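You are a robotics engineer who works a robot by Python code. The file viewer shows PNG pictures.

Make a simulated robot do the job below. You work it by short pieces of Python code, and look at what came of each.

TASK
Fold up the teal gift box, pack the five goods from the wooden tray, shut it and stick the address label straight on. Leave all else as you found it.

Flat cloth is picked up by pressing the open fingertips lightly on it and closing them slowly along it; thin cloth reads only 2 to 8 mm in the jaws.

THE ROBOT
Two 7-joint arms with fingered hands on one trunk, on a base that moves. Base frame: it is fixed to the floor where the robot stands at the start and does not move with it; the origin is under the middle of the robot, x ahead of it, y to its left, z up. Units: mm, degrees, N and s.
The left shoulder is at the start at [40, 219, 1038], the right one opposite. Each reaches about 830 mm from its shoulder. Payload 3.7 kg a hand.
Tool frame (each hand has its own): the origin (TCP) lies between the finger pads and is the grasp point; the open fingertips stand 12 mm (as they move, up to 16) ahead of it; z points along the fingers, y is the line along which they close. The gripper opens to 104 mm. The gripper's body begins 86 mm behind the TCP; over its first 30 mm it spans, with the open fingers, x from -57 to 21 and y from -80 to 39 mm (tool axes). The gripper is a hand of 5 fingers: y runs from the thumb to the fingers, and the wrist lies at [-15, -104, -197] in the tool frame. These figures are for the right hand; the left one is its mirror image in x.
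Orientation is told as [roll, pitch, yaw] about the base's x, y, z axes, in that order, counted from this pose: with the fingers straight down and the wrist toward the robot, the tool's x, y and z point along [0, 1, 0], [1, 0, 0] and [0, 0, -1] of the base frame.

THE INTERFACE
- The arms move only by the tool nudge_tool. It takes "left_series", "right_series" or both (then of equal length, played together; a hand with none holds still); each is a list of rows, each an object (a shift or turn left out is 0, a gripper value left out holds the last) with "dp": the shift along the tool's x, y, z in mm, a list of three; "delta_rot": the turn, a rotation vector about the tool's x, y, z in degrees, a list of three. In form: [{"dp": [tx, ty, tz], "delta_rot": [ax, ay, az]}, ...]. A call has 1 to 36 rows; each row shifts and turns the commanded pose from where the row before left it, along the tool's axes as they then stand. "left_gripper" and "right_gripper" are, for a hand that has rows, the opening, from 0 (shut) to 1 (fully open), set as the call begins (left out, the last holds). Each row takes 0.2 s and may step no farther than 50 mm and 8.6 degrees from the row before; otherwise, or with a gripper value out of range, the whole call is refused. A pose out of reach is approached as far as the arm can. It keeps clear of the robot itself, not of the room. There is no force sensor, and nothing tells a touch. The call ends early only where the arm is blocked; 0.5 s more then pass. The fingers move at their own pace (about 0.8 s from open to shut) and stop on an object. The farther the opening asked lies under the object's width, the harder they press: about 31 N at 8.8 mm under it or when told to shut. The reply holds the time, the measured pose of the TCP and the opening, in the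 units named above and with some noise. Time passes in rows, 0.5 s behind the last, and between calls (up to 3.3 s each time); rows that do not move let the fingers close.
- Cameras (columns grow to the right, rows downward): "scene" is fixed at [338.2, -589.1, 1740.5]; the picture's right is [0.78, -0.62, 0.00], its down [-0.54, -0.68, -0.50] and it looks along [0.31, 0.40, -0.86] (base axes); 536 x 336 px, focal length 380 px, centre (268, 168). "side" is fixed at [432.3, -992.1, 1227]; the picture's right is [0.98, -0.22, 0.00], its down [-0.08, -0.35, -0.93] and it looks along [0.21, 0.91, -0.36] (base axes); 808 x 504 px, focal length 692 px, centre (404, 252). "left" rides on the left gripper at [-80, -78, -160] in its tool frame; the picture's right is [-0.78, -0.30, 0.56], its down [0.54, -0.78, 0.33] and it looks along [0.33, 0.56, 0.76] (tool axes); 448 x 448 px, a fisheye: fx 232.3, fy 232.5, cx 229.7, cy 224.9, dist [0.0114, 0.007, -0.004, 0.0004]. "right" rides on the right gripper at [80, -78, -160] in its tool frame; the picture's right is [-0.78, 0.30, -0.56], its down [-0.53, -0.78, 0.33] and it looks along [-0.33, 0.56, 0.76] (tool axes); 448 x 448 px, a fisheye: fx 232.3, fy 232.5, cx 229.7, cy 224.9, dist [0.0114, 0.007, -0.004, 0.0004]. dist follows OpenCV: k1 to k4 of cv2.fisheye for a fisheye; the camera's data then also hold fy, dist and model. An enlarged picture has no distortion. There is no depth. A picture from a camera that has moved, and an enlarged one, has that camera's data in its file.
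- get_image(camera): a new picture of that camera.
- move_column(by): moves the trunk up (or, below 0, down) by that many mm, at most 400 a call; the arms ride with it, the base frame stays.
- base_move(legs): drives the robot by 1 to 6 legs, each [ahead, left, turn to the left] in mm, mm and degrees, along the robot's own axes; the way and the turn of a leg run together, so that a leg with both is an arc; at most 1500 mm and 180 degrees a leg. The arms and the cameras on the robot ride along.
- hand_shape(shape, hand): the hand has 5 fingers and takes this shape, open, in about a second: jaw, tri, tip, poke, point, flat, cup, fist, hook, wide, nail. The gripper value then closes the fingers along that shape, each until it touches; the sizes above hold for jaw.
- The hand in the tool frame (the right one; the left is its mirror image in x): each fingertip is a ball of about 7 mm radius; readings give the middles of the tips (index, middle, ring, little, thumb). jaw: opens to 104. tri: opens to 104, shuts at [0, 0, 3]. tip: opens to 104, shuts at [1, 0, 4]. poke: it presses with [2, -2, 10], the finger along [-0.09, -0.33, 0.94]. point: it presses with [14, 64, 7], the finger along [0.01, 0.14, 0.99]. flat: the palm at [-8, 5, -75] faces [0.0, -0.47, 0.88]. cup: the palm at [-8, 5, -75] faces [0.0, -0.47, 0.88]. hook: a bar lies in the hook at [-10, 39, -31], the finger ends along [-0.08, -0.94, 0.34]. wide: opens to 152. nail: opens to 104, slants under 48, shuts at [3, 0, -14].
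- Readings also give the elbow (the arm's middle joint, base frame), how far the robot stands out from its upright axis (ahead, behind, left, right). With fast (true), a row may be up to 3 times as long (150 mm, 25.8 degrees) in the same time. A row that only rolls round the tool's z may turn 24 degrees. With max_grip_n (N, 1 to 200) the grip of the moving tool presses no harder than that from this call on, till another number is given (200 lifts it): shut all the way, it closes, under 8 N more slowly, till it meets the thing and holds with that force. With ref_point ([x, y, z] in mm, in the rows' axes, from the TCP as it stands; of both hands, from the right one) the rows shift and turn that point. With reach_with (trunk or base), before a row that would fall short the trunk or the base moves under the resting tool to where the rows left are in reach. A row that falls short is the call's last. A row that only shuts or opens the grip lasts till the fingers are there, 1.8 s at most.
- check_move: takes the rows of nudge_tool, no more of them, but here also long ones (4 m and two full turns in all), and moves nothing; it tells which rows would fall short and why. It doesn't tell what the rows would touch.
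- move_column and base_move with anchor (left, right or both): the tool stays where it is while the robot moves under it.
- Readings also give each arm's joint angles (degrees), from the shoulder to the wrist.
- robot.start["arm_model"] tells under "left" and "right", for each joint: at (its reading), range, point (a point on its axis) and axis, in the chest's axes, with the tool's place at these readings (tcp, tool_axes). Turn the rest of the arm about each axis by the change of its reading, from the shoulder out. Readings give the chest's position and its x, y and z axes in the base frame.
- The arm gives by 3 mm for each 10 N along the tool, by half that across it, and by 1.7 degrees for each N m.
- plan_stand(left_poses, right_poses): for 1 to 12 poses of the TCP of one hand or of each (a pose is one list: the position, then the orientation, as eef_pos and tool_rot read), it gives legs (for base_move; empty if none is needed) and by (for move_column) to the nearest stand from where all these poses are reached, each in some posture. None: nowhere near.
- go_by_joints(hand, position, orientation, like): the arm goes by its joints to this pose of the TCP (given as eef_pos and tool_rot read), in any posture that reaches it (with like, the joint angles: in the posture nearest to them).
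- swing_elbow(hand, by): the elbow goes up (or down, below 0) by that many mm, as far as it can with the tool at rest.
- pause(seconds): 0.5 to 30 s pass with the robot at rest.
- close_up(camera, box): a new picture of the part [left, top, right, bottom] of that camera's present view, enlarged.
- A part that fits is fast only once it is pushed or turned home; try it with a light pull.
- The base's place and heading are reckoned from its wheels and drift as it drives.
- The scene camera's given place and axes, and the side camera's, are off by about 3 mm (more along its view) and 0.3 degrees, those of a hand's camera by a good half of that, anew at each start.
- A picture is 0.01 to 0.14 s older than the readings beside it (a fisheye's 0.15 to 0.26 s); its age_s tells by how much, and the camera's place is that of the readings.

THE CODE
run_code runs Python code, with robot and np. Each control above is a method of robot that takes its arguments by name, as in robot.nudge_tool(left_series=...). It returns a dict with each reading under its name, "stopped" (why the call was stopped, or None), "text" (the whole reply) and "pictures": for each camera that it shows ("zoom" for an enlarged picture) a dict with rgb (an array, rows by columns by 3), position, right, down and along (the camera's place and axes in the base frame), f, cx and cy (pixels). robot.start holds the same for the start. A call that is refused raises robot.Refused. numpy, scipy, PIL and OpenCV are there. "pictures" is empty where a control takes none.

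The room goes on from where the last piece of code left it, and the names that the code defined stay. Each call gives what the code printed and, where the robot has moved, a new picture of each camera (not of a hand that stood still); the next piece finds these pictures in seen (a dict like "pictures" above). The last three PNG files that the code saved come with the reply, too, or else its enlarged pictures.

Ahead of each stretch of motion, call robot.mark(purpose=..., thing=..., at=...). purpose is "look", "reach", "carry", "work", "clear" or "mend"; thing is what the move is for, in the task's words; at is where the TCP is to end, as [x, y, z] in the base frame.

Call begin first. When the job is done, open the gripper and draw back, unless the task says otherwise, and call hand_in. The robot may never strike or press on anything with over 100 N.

Request:
begin()

```text
The code runs in /workdir/runs/start0.
t: 0.0
left_eef_pos: [577.4, 71.3, 1017.6]
left_tool_rot: [0.0, 0.1, 0.1]
left_width: 103.5
left_shape: jaw
left_fingertips: [[-6.1, 58.1, 3.2], [10.7, 58.7, 4.0], [27.9, 59.7, 0.2], [42.1, 56.8, -19.0], [0.0, -59.3, 1.8]]
left_joint angles: [86.0, 13.8, -47.6, 82.5, 44.2, -108.0, 45.7]
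left_elbow: [351.2, 279.1, 1030.1]
right_eef_pos: [367.5, -279.7, 1072.9]
right_tool_rot: [0.2, 0.0, -0.1]
right_width: 103.8
right_shape: jaw
right_fingertips: [[5.0, 58.1, 2.7], [-10.9, 59.4, 4.1], [-27.9, 59.4, 0.3], [-42.6, 56.8, -19.1], [0.3, -58.3, 1.9]]
right_joint angles: [0.7, 119.3, 36.3, 122.4, -71.9, 74.7, -132.4]
right_elbow: [54.5, -489.9, 1205.3]
trunk travel left (down, up): [-275.0, 196.0]
robot x, y, heading: [1.7, -0.5, -0.2]
stands out: [653.0, 409.0, 355.0, 569.0]
chest position: [1.1, -1.6, 1037.2]
chest axes: [[1.0, 0.0, -0.0012], [0.0, 1.0, 0.0012], [0.0012, -0.0012, 1.0]]
at 0 s; pictures: scene, right, left, side
```

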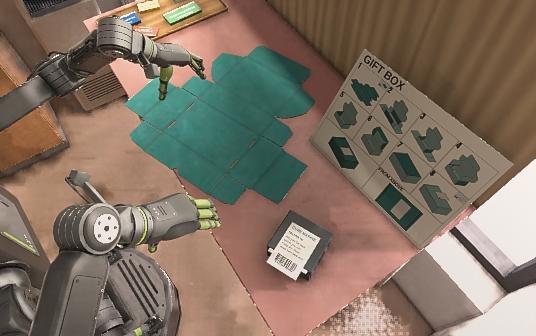

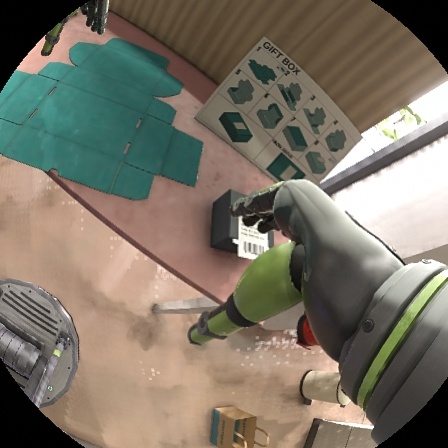

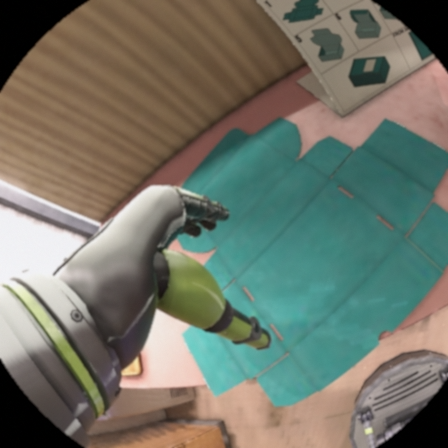

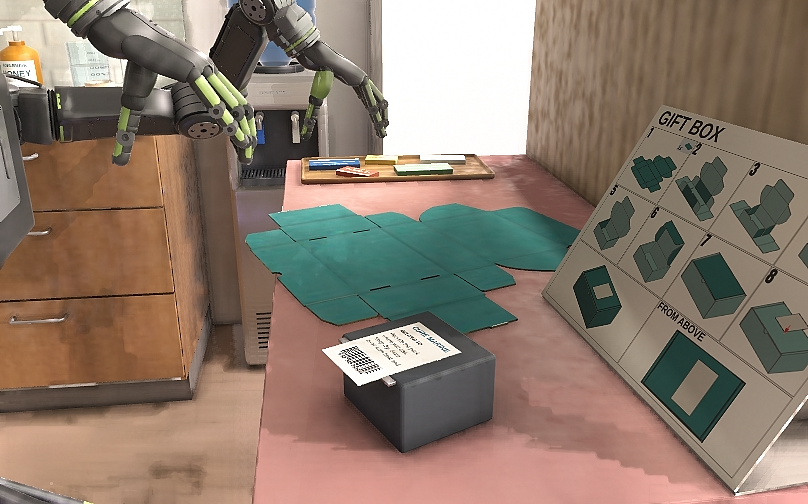

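```python
from PIL import Image
import numpy as np, json
print(robot.start.keys())
print(json.dumps(robot.start["arm_model"], default=str))
def save(p,name):
    Image.fromarray(np.asarray(p['rgb']).astype(np.uint8)).save(name)
r=robot.close_up(camera="scene", box=[305,40,520,255]); save(r['pictures']['zoom'],'a.png')
print({k:v for k,v in r['pictures']['zoom'].items() if k!='rgb'}, r['pictures']['zoom']['rgb'].shape)
r=robot.close_up(camera="side", box=[540,95,808,363]); save(r['pictures']['zoom'],'b.png')
r=robot.close_up(camera="scene", box=[115,30,325,215]); save(r['pictures']['zoom'],'c.png')
```

```text
dict_keys(['stopped', 'text', 't', 'left_eef_pos', 'left_tool_rot', 'left_width', 'left_shape', 'left_fingertips', 'left_joint angles', 'left_elbow', 'right_eef_pos', 'right_tool_rot', 'right_width', 'right_shape', 'right_fingertips', 'right_joint angles', 'right_elbow', 'trunk travel left (down, up)', 'robot x, y, heading', 'stands out', 'chest position', 'chest axes', 'pictures', 'arm_model'])
{"left": {"at": [86.02, 13.76, -47.55, 82.54, 44.17, -108.0, 45.7], "range": [[-66.0, 170.0], [-23.0, 147.0], [-147.0, 147.0], [2.0, 144.0], [-164.0, 164.0], [-115.0, 115.0], [-172.0, 172.0]], "point": [[38.8, 151.9, 0.4], [38.8, 220.4, 0.4], [131.0, 243.0, -6.0], [350.5, 281.5, -7.5], [401.5, 224.5, 50.2], [470.2, 89.3, 179.2], [503.4, 89.3, 135.3]], "axis": [[0.0, -1.0, 0.0012], [0.0682, 0.0012, 0.9977], [-0.969, -0.2378, 0.0665], [0.1099, -0.6565, -0.7463], [-0.3451, 0.6789, -0.648], [-0.5707, -0.6999, -0.4294], [-0.602, 0.001, 0.7985]], "slides": [false, false, false, false, false, false, false], "tcp": [574.7, 74.0, -18.0], "tool_axes": [[-0.0011, 1.0, -0.0021], [1.0, 0.0011, 0.0002], [0.0002, -0.0021, -1.0]]}, "right": {"at": [0.72, 119.34, 36.31, 122.35, -71.9, 74.74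, -132.36], "range": [[-66.0, 170.0], [-23.0, 147.0], [-147.0, 147.0], [2.0, 144.0], [-164.0, 164.0], [-115.0, 115.0], [-172.0, 172.0]], "point": [[38.8, -149.3, 0.8], [38.8, -217.9, 0.9], [38.1, -300.8, 47.6], [52.6, -488.4, 167.2], [124.6, -433.3, 198.2], [259.6, -291.6, 234.5], [292.8, -291.6, 190.7]], "axis": [[0.0, -1.0, 0.0012], [-0.9999, 0.0, -0.0137], [-0.0067, -0.8711, 0.491], [-0.6017, 0.3957, 0.6938], [0.6783, 0.7118, 0.1823], [-0.5878, 0.6745, -0.4467], [0.6039, -0.0016, -0.7971]], "slides": [false, false, false, false, false, false, false], "tcp": [364.6, -276.9, 37.5], "tool_axes": [[0.0017, 1.0, -0.0007], [1.0, -0.0017, 0.0026], [0.0026, -0.0007, -1.0]]}}
{'position': array([ 338.2, -589.1, 1740.5]), 'right': array([ 0.7839, -0.6208,  0.    ]), 'down': array([-0.5359, -0.6767, -0.5049]), 'along': array([ 0.3135,  0.3959, -0.8631]), 'f': 594.5, 'cx': 117.2, 'cy': 200.0, 'age_s': 0.102} (336, 536, 3)
at 0 s; pictures: a.png, b.png, c.png
```

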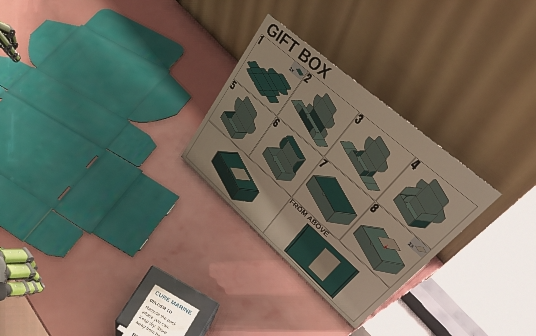

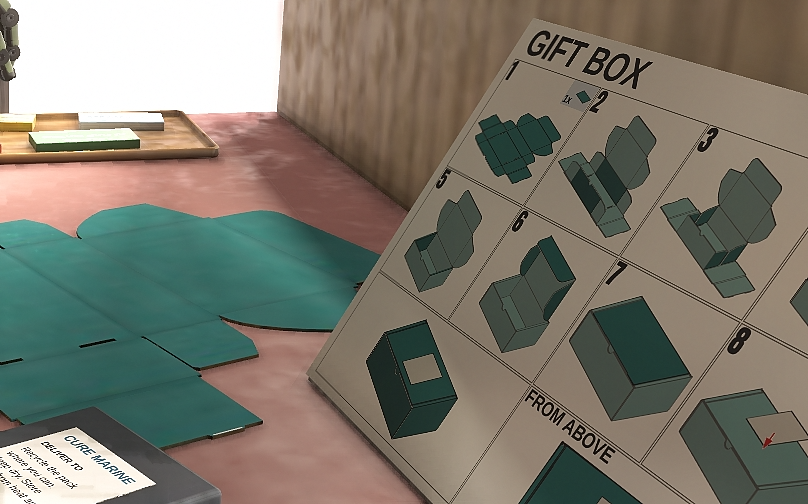

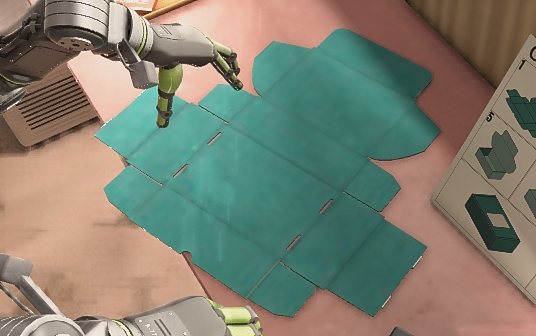

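```python
r=robot.close_up(camera="side", box=[625,135,775,235]); save(r['pictures']['zoom'],'a.png')
r=robot.close_up(camera="side", box=[570,180,730,290]); save(r['pictures']['zoom'],'b.png')
r=robot.close_up(camera="side", box=[668,150,808,250]); save(r['pictures']['zoom'],'c.png')
```

```text
at 0 s; pictures: a.png, b.png, c.png
```

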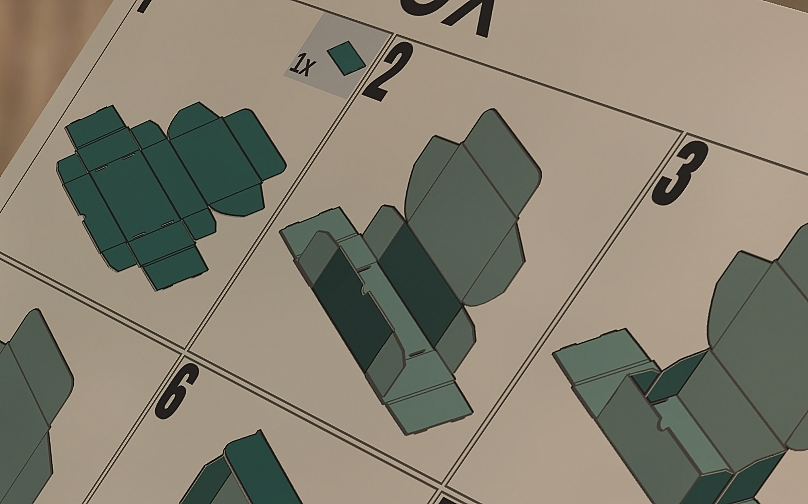

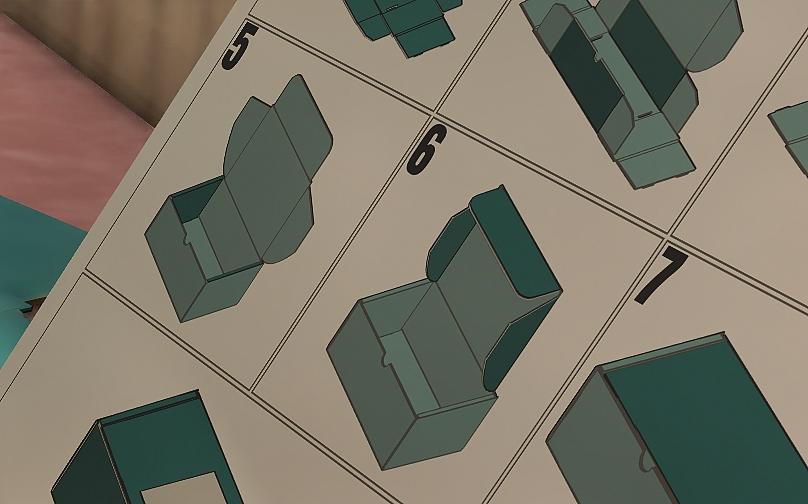

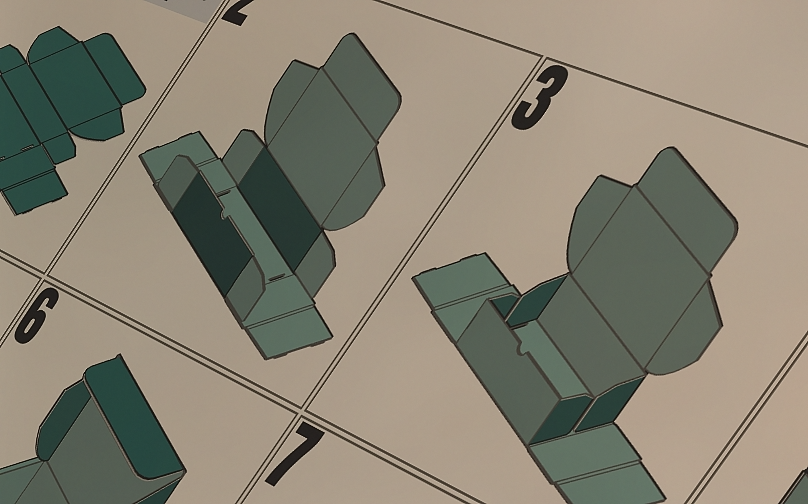

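```python
r=robot.close_up(camera="scene", box=[400,115,510,205]); save(r['pictures']['zoom'],'a.png')
r=robot.close_up(camera="side", box=[560,250,808,460]); save(r['pictures']['zoom'],'b.png')
r=robot.close_up(camera="side", box=[305,305,515,460]); save(r['pictures']['zoom'],'c.png')
```

```text
at 0 s; pictures: a.png, b.png, c.png
```

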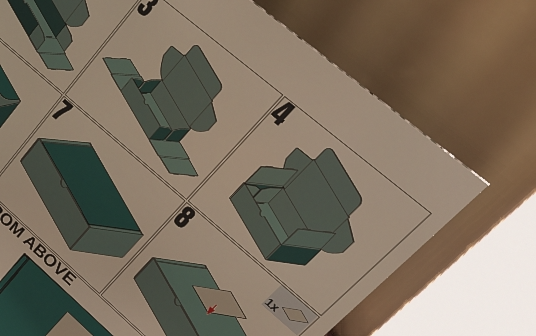

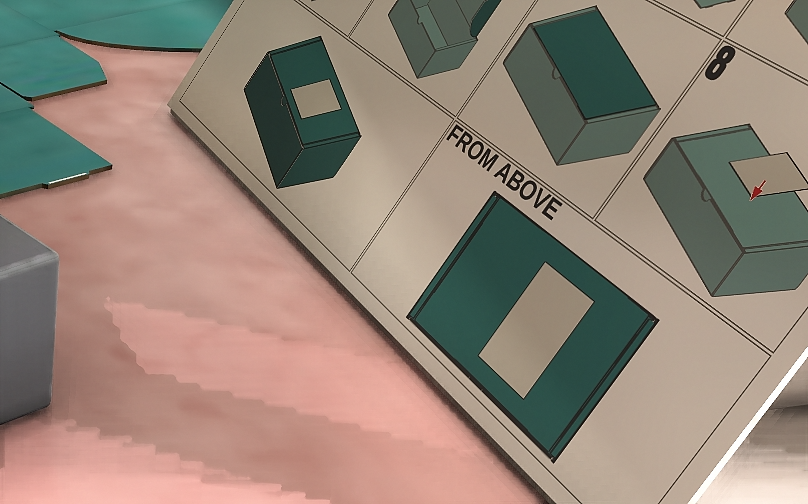

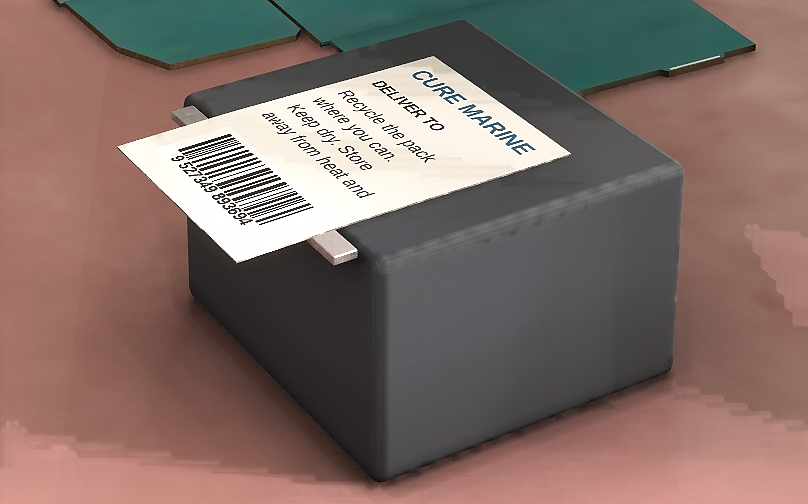

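```python
r=robot.close_up(camera="scene", box=[110,0,240,60]); save(r['pictures']['zoom'],'a.png')
r=robot.close_up(camera="side", box=[290,120,510,215]); save(r['pictures']['zoom'],'b.png')
r=robot.close_up(camera="scene", box=[250,200,350,290]); save(r['pictures']['zoom'],'c.png')
```

```text
at 0 s; pictures: a.png, b.png, c.png
```

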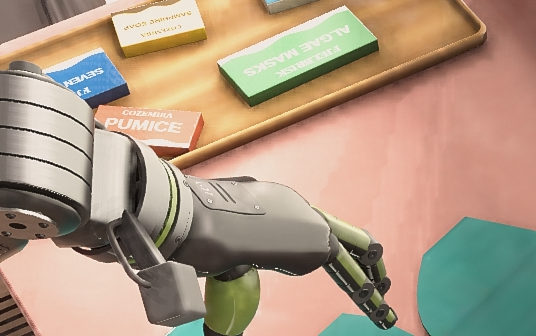

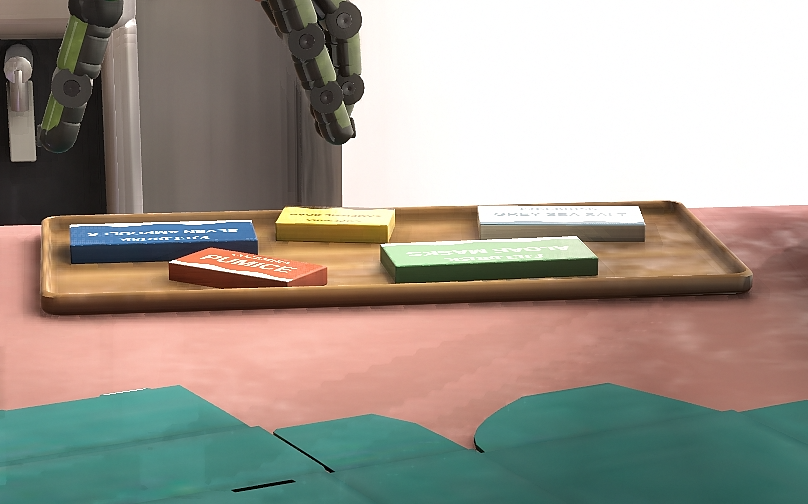

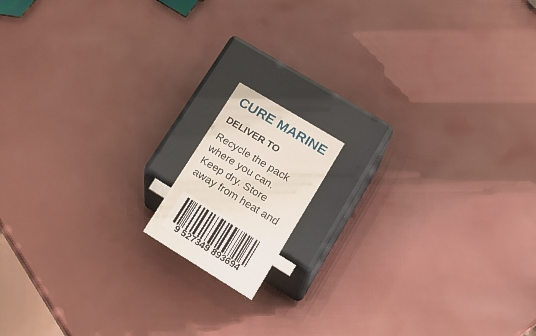

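```python
import cv2
def ray(p,u,v):
    x=(u-p['cx'])/p['f']; y=(v-p['cy'])/p.get('fy',p['f'])
    if p.get('dist') is not None:
        K=np.array([[p['f'],0,p['cx']],[0,p.get('fy',p['f']),p['cy']],[0,0,1.]])
        q=cv2.fisheye.undistortPoints(np.array([[[u,v]]],float),K,np.array(p['dist'],float)); x,y=q[0,0]
    d=np.array(p['along'])+x*np.array(p['right'])+y*np.array(p['down'])
    return np.array(p['position'],float), d/np.linalg.norm(d)
def onz(p,u,v,z):
    o,d=ray(p,u,v); return o+d*(z-o[2])/d[2]
def proj(p,P):
    P=np.atleast_2d(np.array(P,float))-np.array(p['position'])
    X=P@np.array(p['right']);Y=P@np.array(p['down']);Z=P@np.array(p['along'])
    if p.get('dist') is not None:
        r=np.hypot(X,Y); th=np.arctan2(r,Z); k=p['dist']
        td=th*(1+k[0]*th**2+k[1]*th**4+k[2]*th**6+k[3]*th**8)
        s=td/np.maximum(r,1e-9)
        return np.c_[p['cx']+p['f']*X*s,p['cy']+p.get('fy',p['f'])*Y*s]
    return np.c_[p['cx']+p['f']*X/Z,p['cy']+p['f']*Y/Z]
def tri(*obs):
    A=np.zeros((3,3));b=np.zeros(3);R=[]
    for p,u,v in obs:
        o,d=ray(p,u,v);M=np.eye(3)-np.outer(d,d);A+=M;b+=M@o;R.append((o,M))
    X=np.linalg.solve(A,b)
    return X.round(1),[round(float(np.linalg.norm(M@(X-o))),1) for o,M in R]
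def zoom(cam,box,name=None):
    p=robot.close_up(camera=cam,box=[int(b) for b in box])['pictures']['zoom']
    if name: save(p,name)
    return p
S0=robot.start['pictures']
print({k:v for k,v in S0['left'].items() if k!='rgb'})
z1=zoom('scene',[200,120,330,215],'a.png')
z2=zoom('side',[330,240,540,350],'b.png')
z3=zoom('side',[235,190,445,310],'c.png')
```

```text
{'position': array([ 499.5,   -8.1, 1177.5]), 'right': array([-0.2965, -0.776 , -0.5566]), 'down': array([-0.7785,  0.534 , -0.3298]), 'along': array([ 0.5532,  0.3356, -0.7625]), 'f': 232.3, 'cx': 229.7, 'cy': 224.9, 'fy': 232.5, 'dist': array([ 0.0114,  0.007 , -0.004 ,  0.0004]), 'model': 'fisheye', 'age_s': 0.235}
at 0 s; pictures: a.png, b.png, c.png
```

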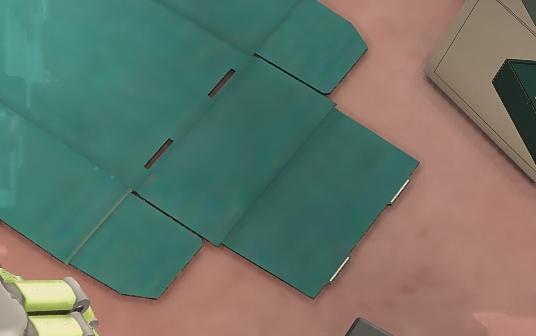

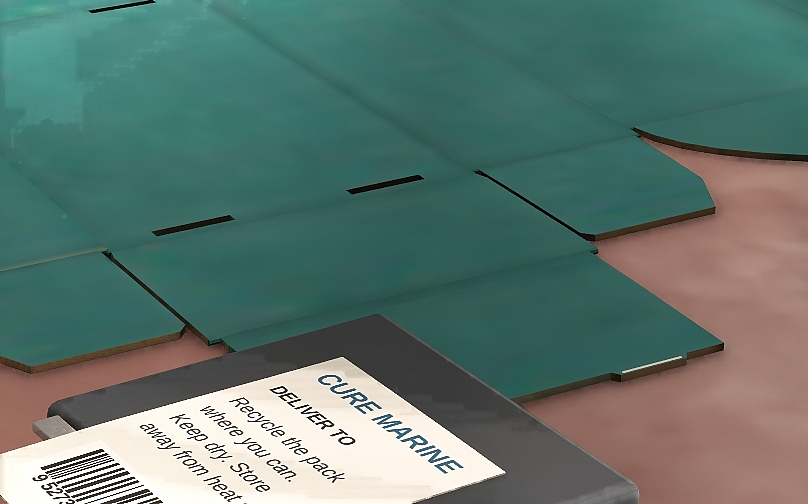

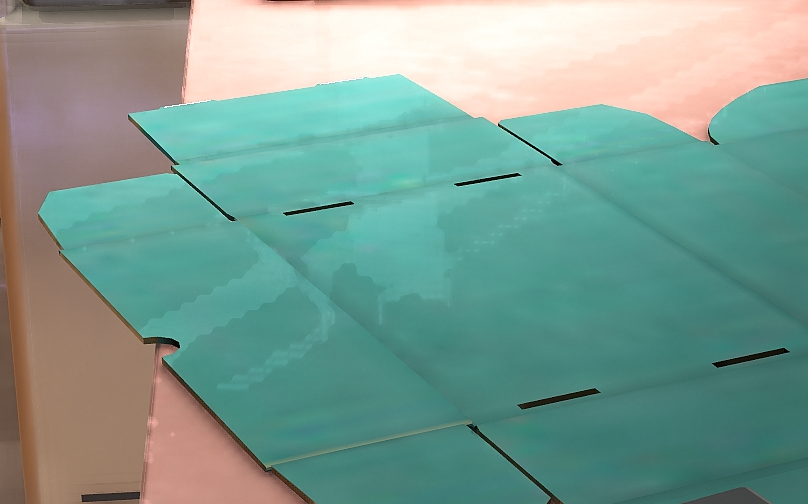

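```python
print(tri((z1,420,162),(z2,723,343)))
print(tri((z1,367,47),(z2,715,207)))
print(tri((z1,255,54),(z2,477,171)))
print(tri((z1,132,190),(z2,106,251)))
print(tri((z1,222,82),(z2,385,184)))
print(tri((z1,158,153),(z2,193,225)))
print(tri((z1,158,298),(z2,32,366)))
```

```text
(array([ 760.3, -232.4,  824. ]), [2.8, 2.8])
(array([ 800.7, -120.8,  822.9]), [2.2, 2.2])
(array([722.1, -69.2, 824.1]), [2.6, 2.6])
(array([ 567.6, -112. ,  824. ]), [2.1, 2.1])
(array([683.4, -74.8, 824.5]), [2.7, 2.7])
(array([603. , -97.6, 824.7]), [2.3, 2.3])
(array([ 528.7, -200.5,  825.4]), [2.4, 2.4])
at 0 s; pictures: none, as the robot has not moved
```

```python
def ortho(ps,z,x0,x1,y0,y1,s=1.5,grid=50,name=None):
    # picture: up = +x, left = +y
    H=int((x1-x0)*s);W=int((y1-y0)*s)
    xs=x1-(np.arange(H)+.5)/s; ys=y1-(np.arange(W)+.5)/s
    X,Y=np.meshgrid(xs,ys,indexing='ij')
    P=np.c_[X.ravel(),Y.ravel(),np.full(X.size,z)]
    out=np.zeros((H,W,3),np.uint8)
    for p in ps:
        uv=proj(p,P).reshape(H,W,2).astype(np.float32)
        im=np.asarray(p['rgb']).astype(np.uint8)
        o=cv2.remap(im,uv[...,0],uv[...,1],cv2.INTER_CUBIC)
        m=(uv[...,0]>1)&(uv[...,0]<im.shape[1]-2)&(uv[...,1]>1)&(uv[...,1]<im.shape[0]-2)
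        out[m]=o[m]
    if grid:
        for x in range(int(np.ceil(x0/grid))*grid,int(x1),grid):
            r=int((x1-x)*s); cv2.putText(out,str(x),(2,r-2),0,0.4,(255,255,0),1)
            for y in range(int(np.ceil(y0/grid))*grid,int(y1),grid):
                c=int((y1-y)*s); cv2.drawMarker(out,(c,r),(255,255,0),cv2.MARKER_CROSS,5,1)
        for y in range(int(np.ceil(y0/grid))*grid,int(y1),grid):
            c=int((y1-y)*s); cv2.putText(out,str(y),(c-10,H-4),0,0.4,(255,255,0),1)
    if name: Image.fromarray(out).save(name)
    return out
tiles=[]
for u in range(60,400,90):
    for v in range(-5,300,56):
        v0=max(v,0)
        tiles.append(zoom('scene',[u,v0,u+100,min(v0+63,336)]))
tiles0=tiles
o=ortho([S0['scene']]+tiles,824,400,1100,-560,640,s=1.1,name='a.png')
o=ortho([S0['scene']]+tiles,824,400,1000,-320,380,s=1.7,name='b.png')
```

```text
at 0 s; pictures: a.png, b.png
```

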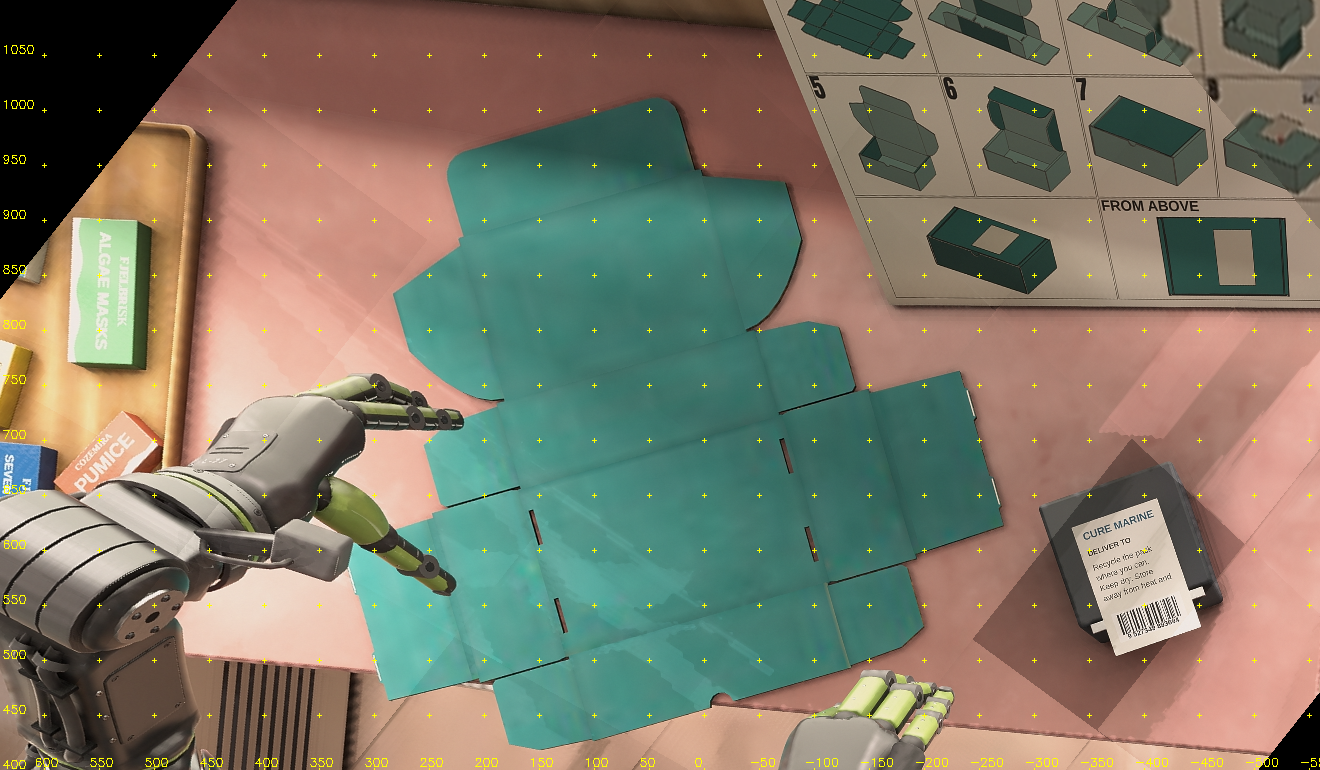

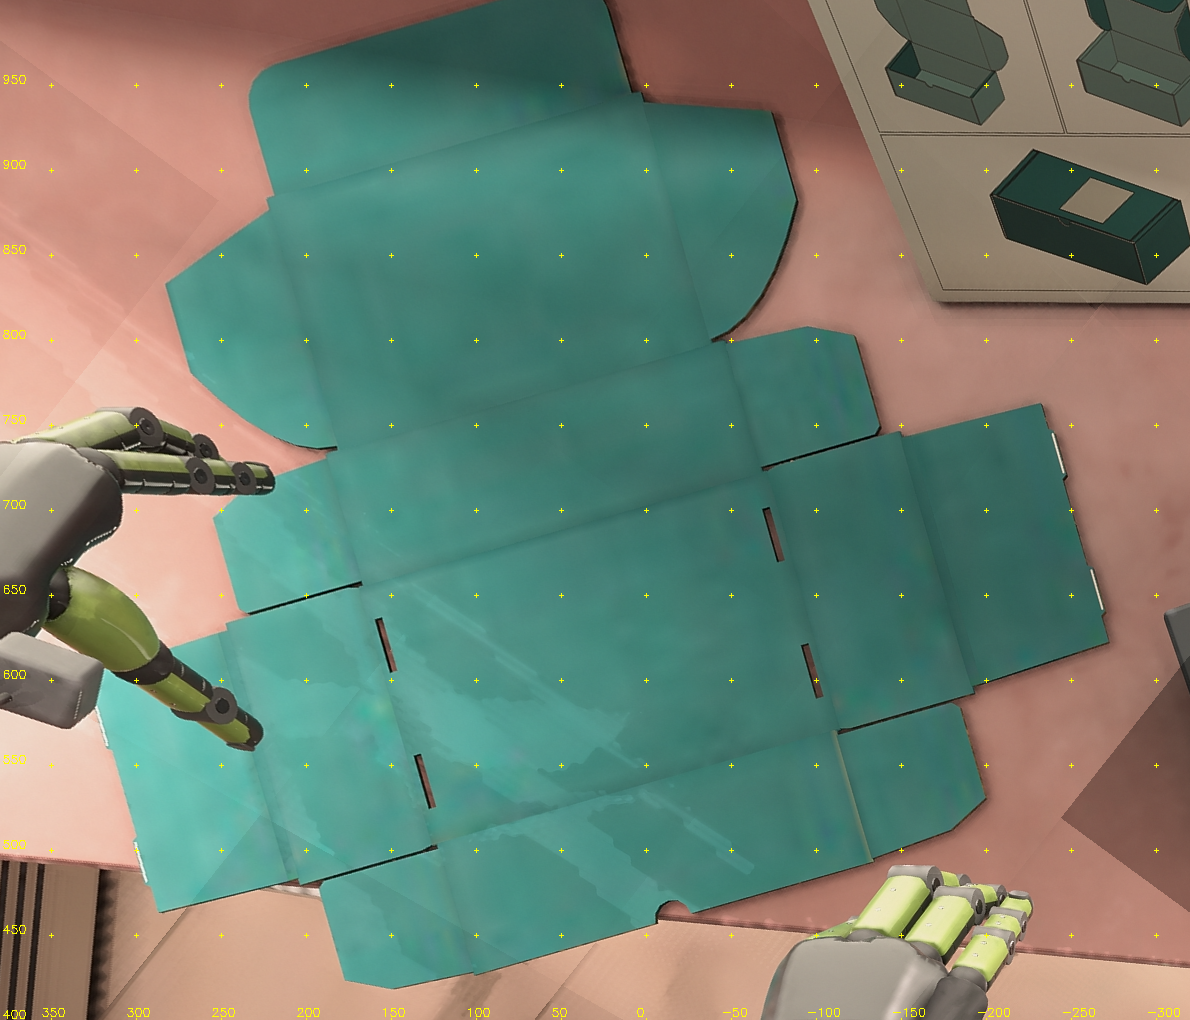

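```python
def Rz(a):
    a=np.radians(a);return np.array([[np.cos(a),-np.sin(a),0],[np.sin(a),np.cos(a),0],[0,0,1]])
def orthoF(ps,O,A,B,a0,a1,b0,b1,s=2,grid=20,name=None,lab=2,gain=None):
    # plane through O; picture up=+A, left=+B
    H=int((a1-a0)*s);W=int((b1-b0)*s)
    xs=a1-(np.arange(H)+.5)/s; ys=b1-(np.arange(W)+.5)/s
    X,Y=np.meshgrid(xs,ys,indexing='ij')
    P=np.array(O)+X.reshape(-1,1)*np.array(A)+Y.reshape(-1,1)*np.array(B)
    out=np.zeros((H,W,3),np.uint8)
    for p in ps:
        uv=proj(p,P).reshape(H,W,2).astype(np.float32)
        im=np.asarray(p['rgb']).astype(np.uint8)
        o=cv2.remap(im,uv[...,0]-.5,uv[...,1]-.5,cv2.INTER_CUBIC)
        m=(uv[...,0]>1)&(uv[...,0]<im.shape[1]-2)&(uv[...,1]>1)&(uv[...,1]<im.shape[0]-2)
        out[m]=o[m]
    if gain: out=np.clip(out*gain,0,255).astype(np.uint8)
    if grid:
        for x in range(int(np.ceil(a0/grid))*grid,int(a1),grid):
            r=int((a1-x)*s)
            if (x//grid)%lab==0: cv2.putText(out,str(x),(2,r+4),0,0.4,(255,255,0),1)
            for y in range(int(np.ceil(b0/grid))*grid,int(b1),grid):
                c=int((b1-y)*s); cv2.drawMarker(out,(c,r),(255,255,0),cv2.MARKER_CROSS,3,1)
        for y in range(int(np.ceil(b0/grid))*grid,int(b1),grid):
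            c=int((b1-y)*s)
            if (y//grid)%lab==0: cv2.putText(out,str(y),(c-10,H-4),0,0.4,(255,255,0),1)
    if name: Image.fromarray(out).save(name)
    return out
BO=np.array([612.5,28,824]);BY=15.8;RB=Rz(BY)
orthoF(tiles0,BO,RB[:,0],RB[:,1],-180,410,-320,320,s=2,name='a.png');
st=[zoom('side',[u,v,u+140,v+88]) for u in range(235,600,120) for v in (190,265)]
st0=st
orthoF(st,BO,RB[:,0],RB[:,1],-180,410,-320,320,s=2,name='b.png');
```

```text
at 0 s; pictures: a.png, b.png
```

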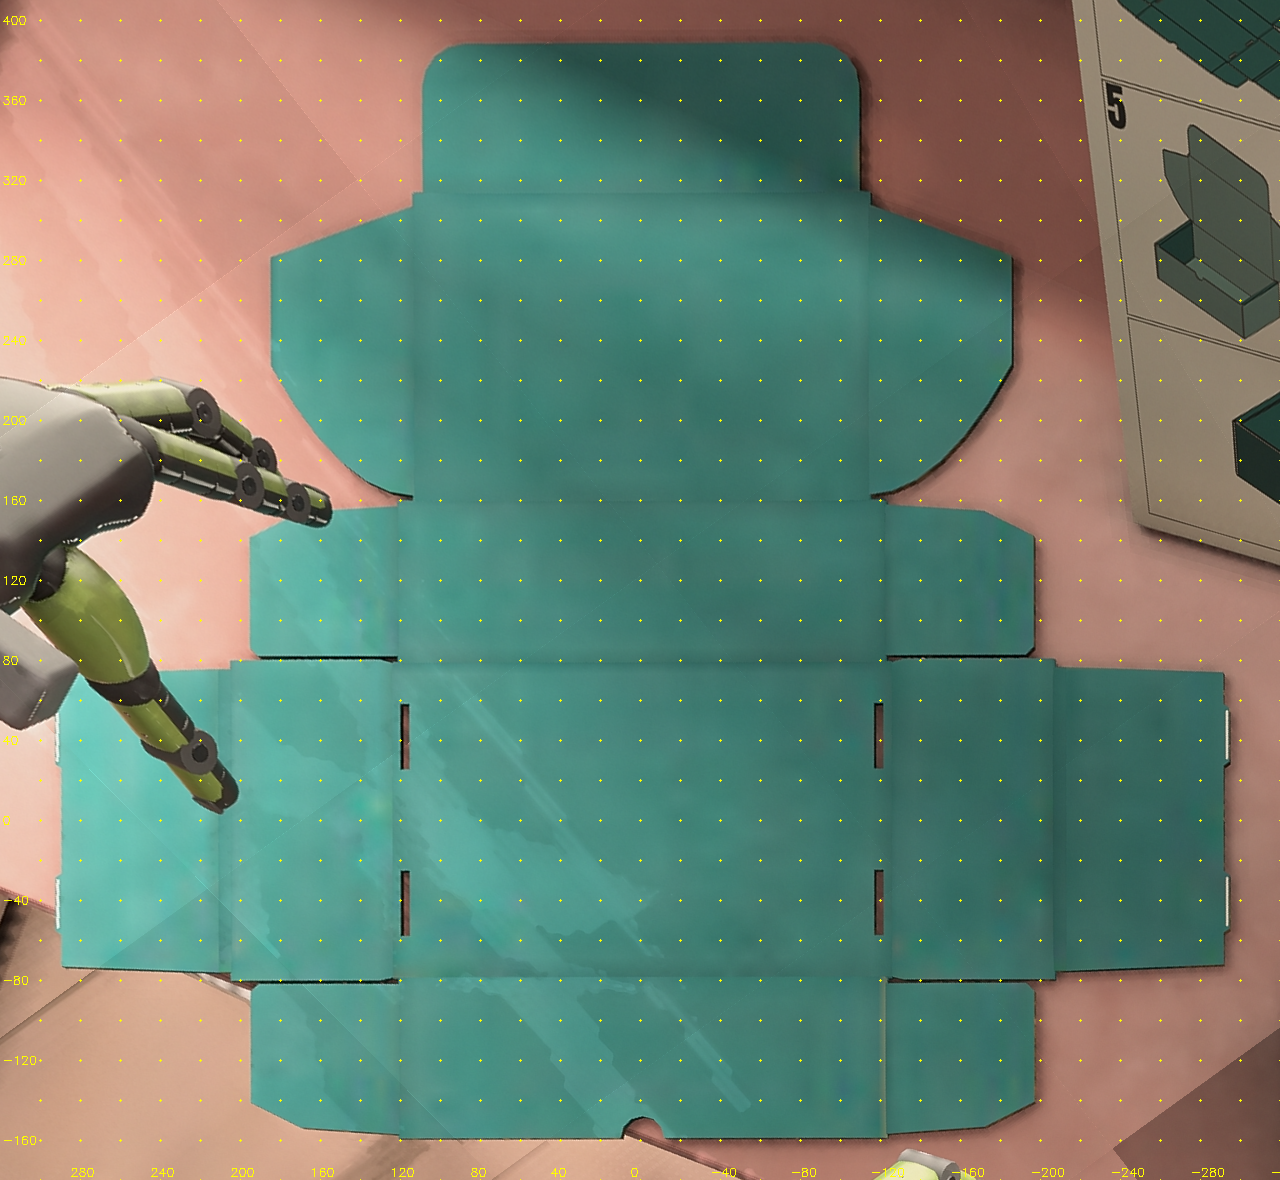

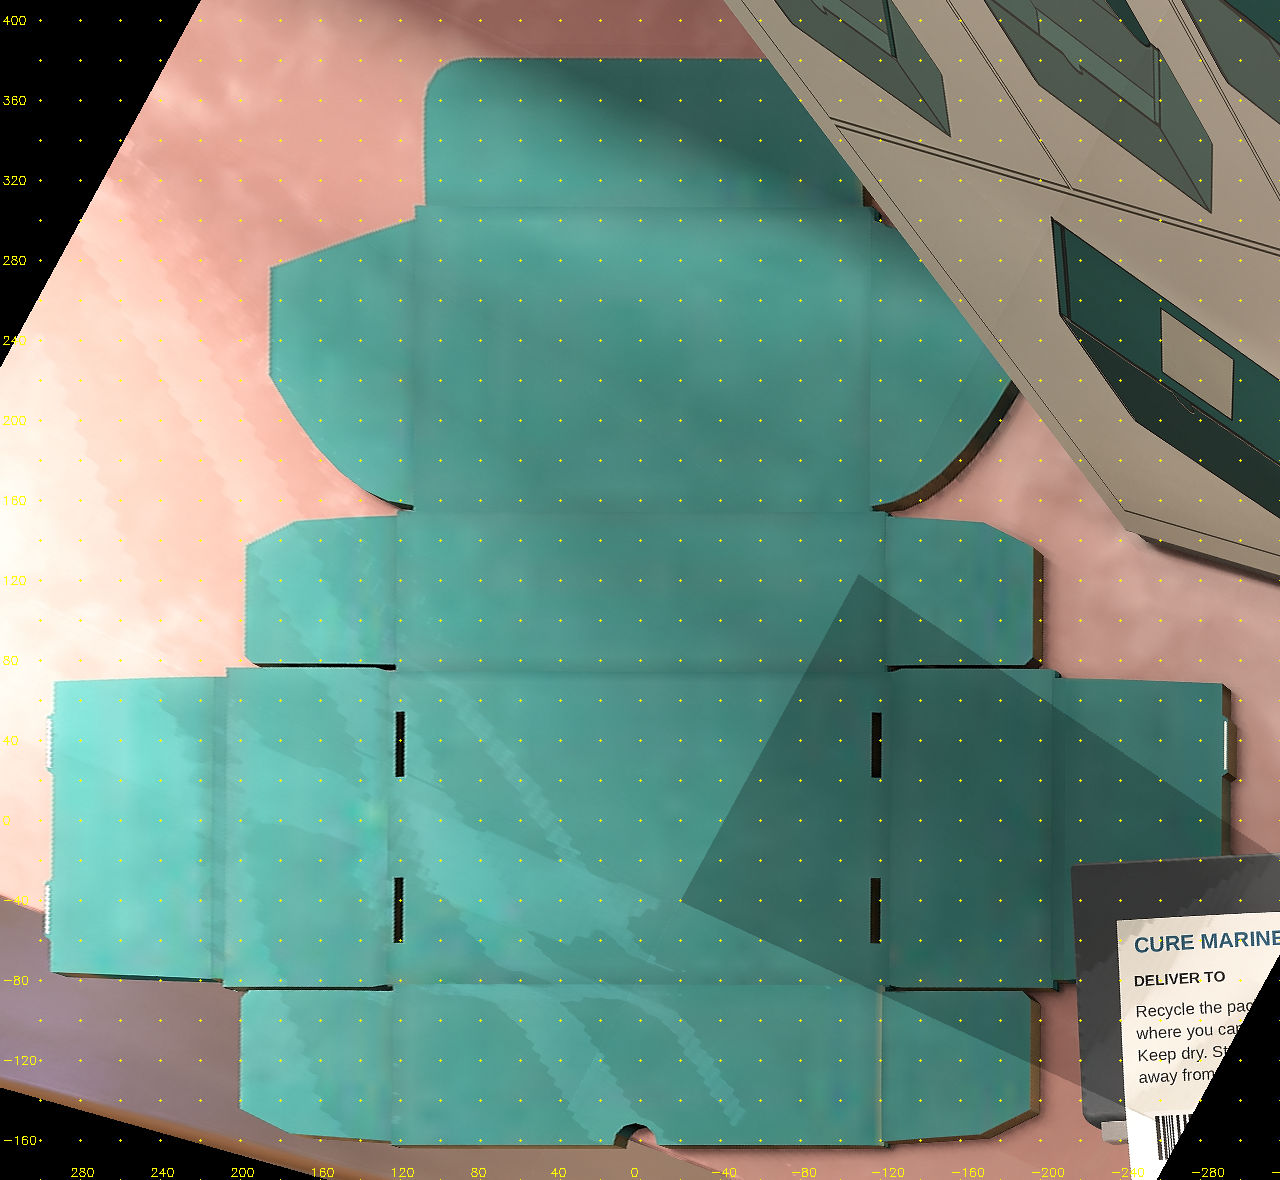

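```python
h1=zoom('side',[40,0,320,175],'a.png')
h2=zoom('side',[200,0,440,150],'b.png')
h3=zoom('scene',[50,160,240,280],'c.png')
```

```text
at 0 s; pictures: a.png, b.png, c.png
```

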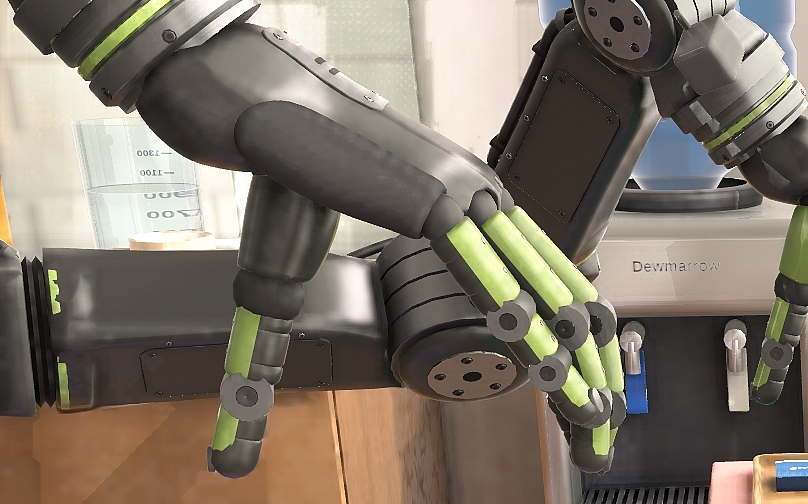

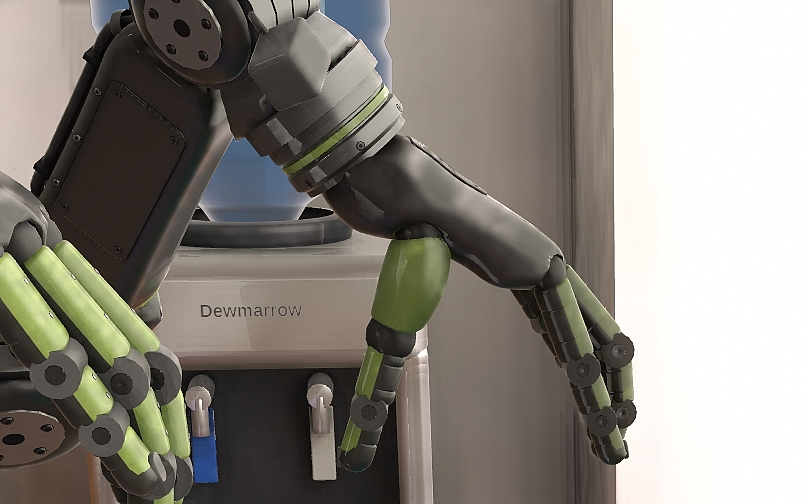

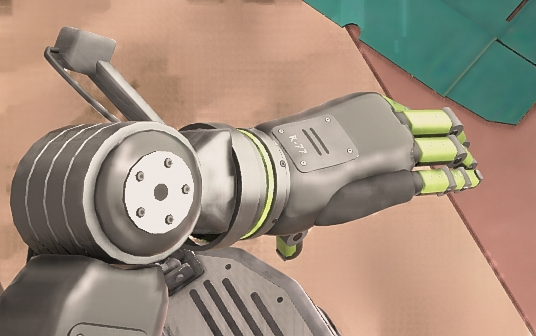

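```python
from scipy.spatial.transform import Rotation as Rot, Slerp
R0=np.array([[0,1,0],[1,0,0],[0,0,-1.]]).T
def rpy2R(r): return Rot.from_euler('xyz',r,degrees=True).as_matrix()@R0
def R2rpy(R): return Rot.from_matrix(R@R0.T).as_euler('xyz',degrees=True)
LAST=robot.start
def meas(h,r=None):
    r=r or LAST
    return np.array(r[h+'_eef_pos'],float), rpy2R(r[h+'_tool_rot'])
def tips(h,r=None):
    r=r or LAST
    p,R=meas(h,r); return p+np.array(r[h+'_fingertips'])@R.T
def overlay(p,pts,name=None,col=(255,0,0),lines=None,scale=1,rad=None):
    im=np.ascontiguousarray(np.asarray(p['rgb']).astype(np.uint8)).copy()
    if scale!=1: im=cv2.resize(im,None,fx=scale,fy=scale,interpolation=cv2.INTER_CUBIC)
    if pts is not None and len(pts):
        for P,q in zip(np.atleast_2d(pts),proj(p,pts)*scale):
            cv2.drawMarker(im,(int(q[0]),int(q[1])),col,cv2.MARKER_CROSS,7,1)
            if rad: cv2.circle(im,(int(q[0]),int(q[1])),int(rad*scale*p['f']/np.linalg.norm(P-p['position'])),col,1)
    for L in (lines or []):
        L=np.array(L,float); D=np.vstack([np.linspace(L[i],L[i+1],8) for i in range(len(L)-1)])
        q=(proj(p,D)*scale*16).astype(np.int32); cv2.polylines(im,[q],False,(255,255,0),1,cv2.LINE_AA,4)
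    if name: Image.fromarray(im).save(name)
    return im
T=np.vstack([tips('left'),tips('right')])
a=zoom('side',[105,100,265,180]); overlay(a,T,'a.png',rad=7)
b=zoom('side',[280,70,415,155]); overlay(b,T,'b.png',rad=7)
c=zoom('scene',[135,50,225,106]); overlay(c,T,'c.png',rad=7,scale=1.5);
```

```text
at 0 s; pictures: a.png, b.png, c.png
```

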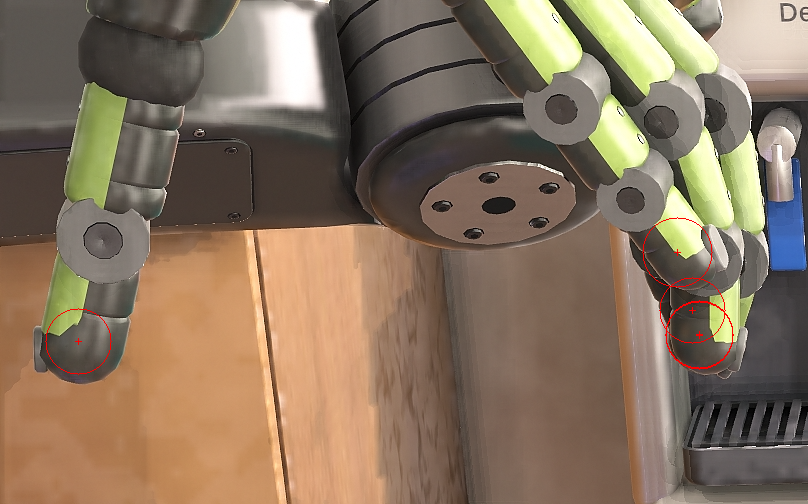

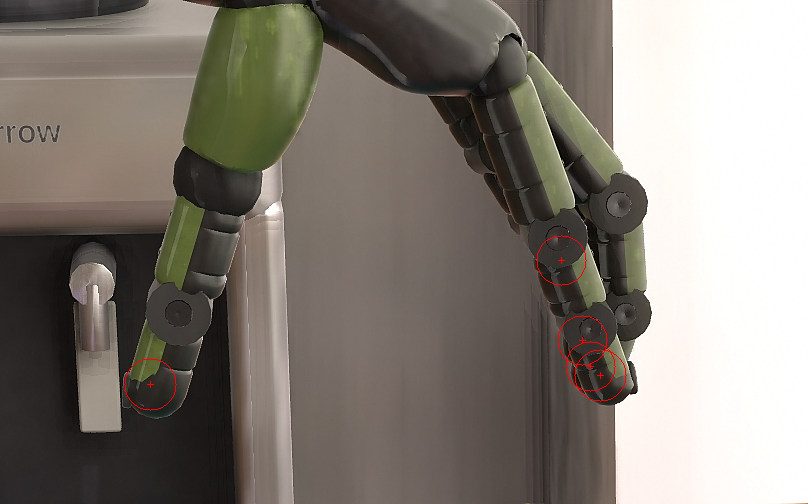

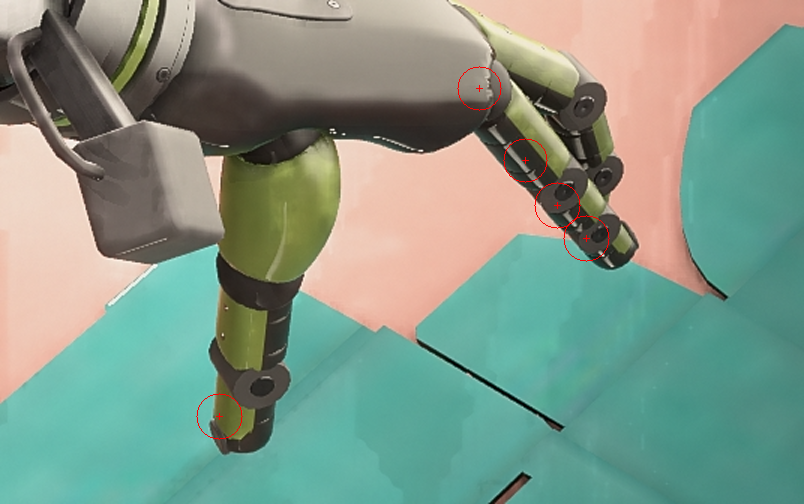

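```python
zl=[zoom('left',b) for b in ([150,100,330,280],[280,100,448,270],[170,250,340,420],[290,200,448,380])]
zr=[zoom('right',b) for b in ([0,30,130,160],[70,30,200,160],[80,100,210,230],[10,100,130,220])]
print({k:v for k,v in zl[0].items() if k!='rgb'})
orthoF(zl,BO,RB[:,0],RB[:,1],-180,410,-320,320,s=2,name='a.png');
orthoF(zr,BO,RB[:,0],RB[:,1],-180,410,-320,320,s=2,name='b.png');
cc=zoom('scene',[185,185,230,235]); overlay(cc,T,'c.png',rad=7,scale=1.5);
```

```text
{'position': array([ 499.5,   -8.1, 1177.5]), 'right': array([-0.2965, -0.776 , -0.5566]), 'down': array([-0.7785,  0.534 , -0.3298]), 'along': array([ 0.5532,  0.3356, -0.7625]), 'f': 494.0, 'cx': 195.3, 'cy': 317.4, 'age_s': 0.235}
at 0 s; pictures: a.png, b.png, c.png
```

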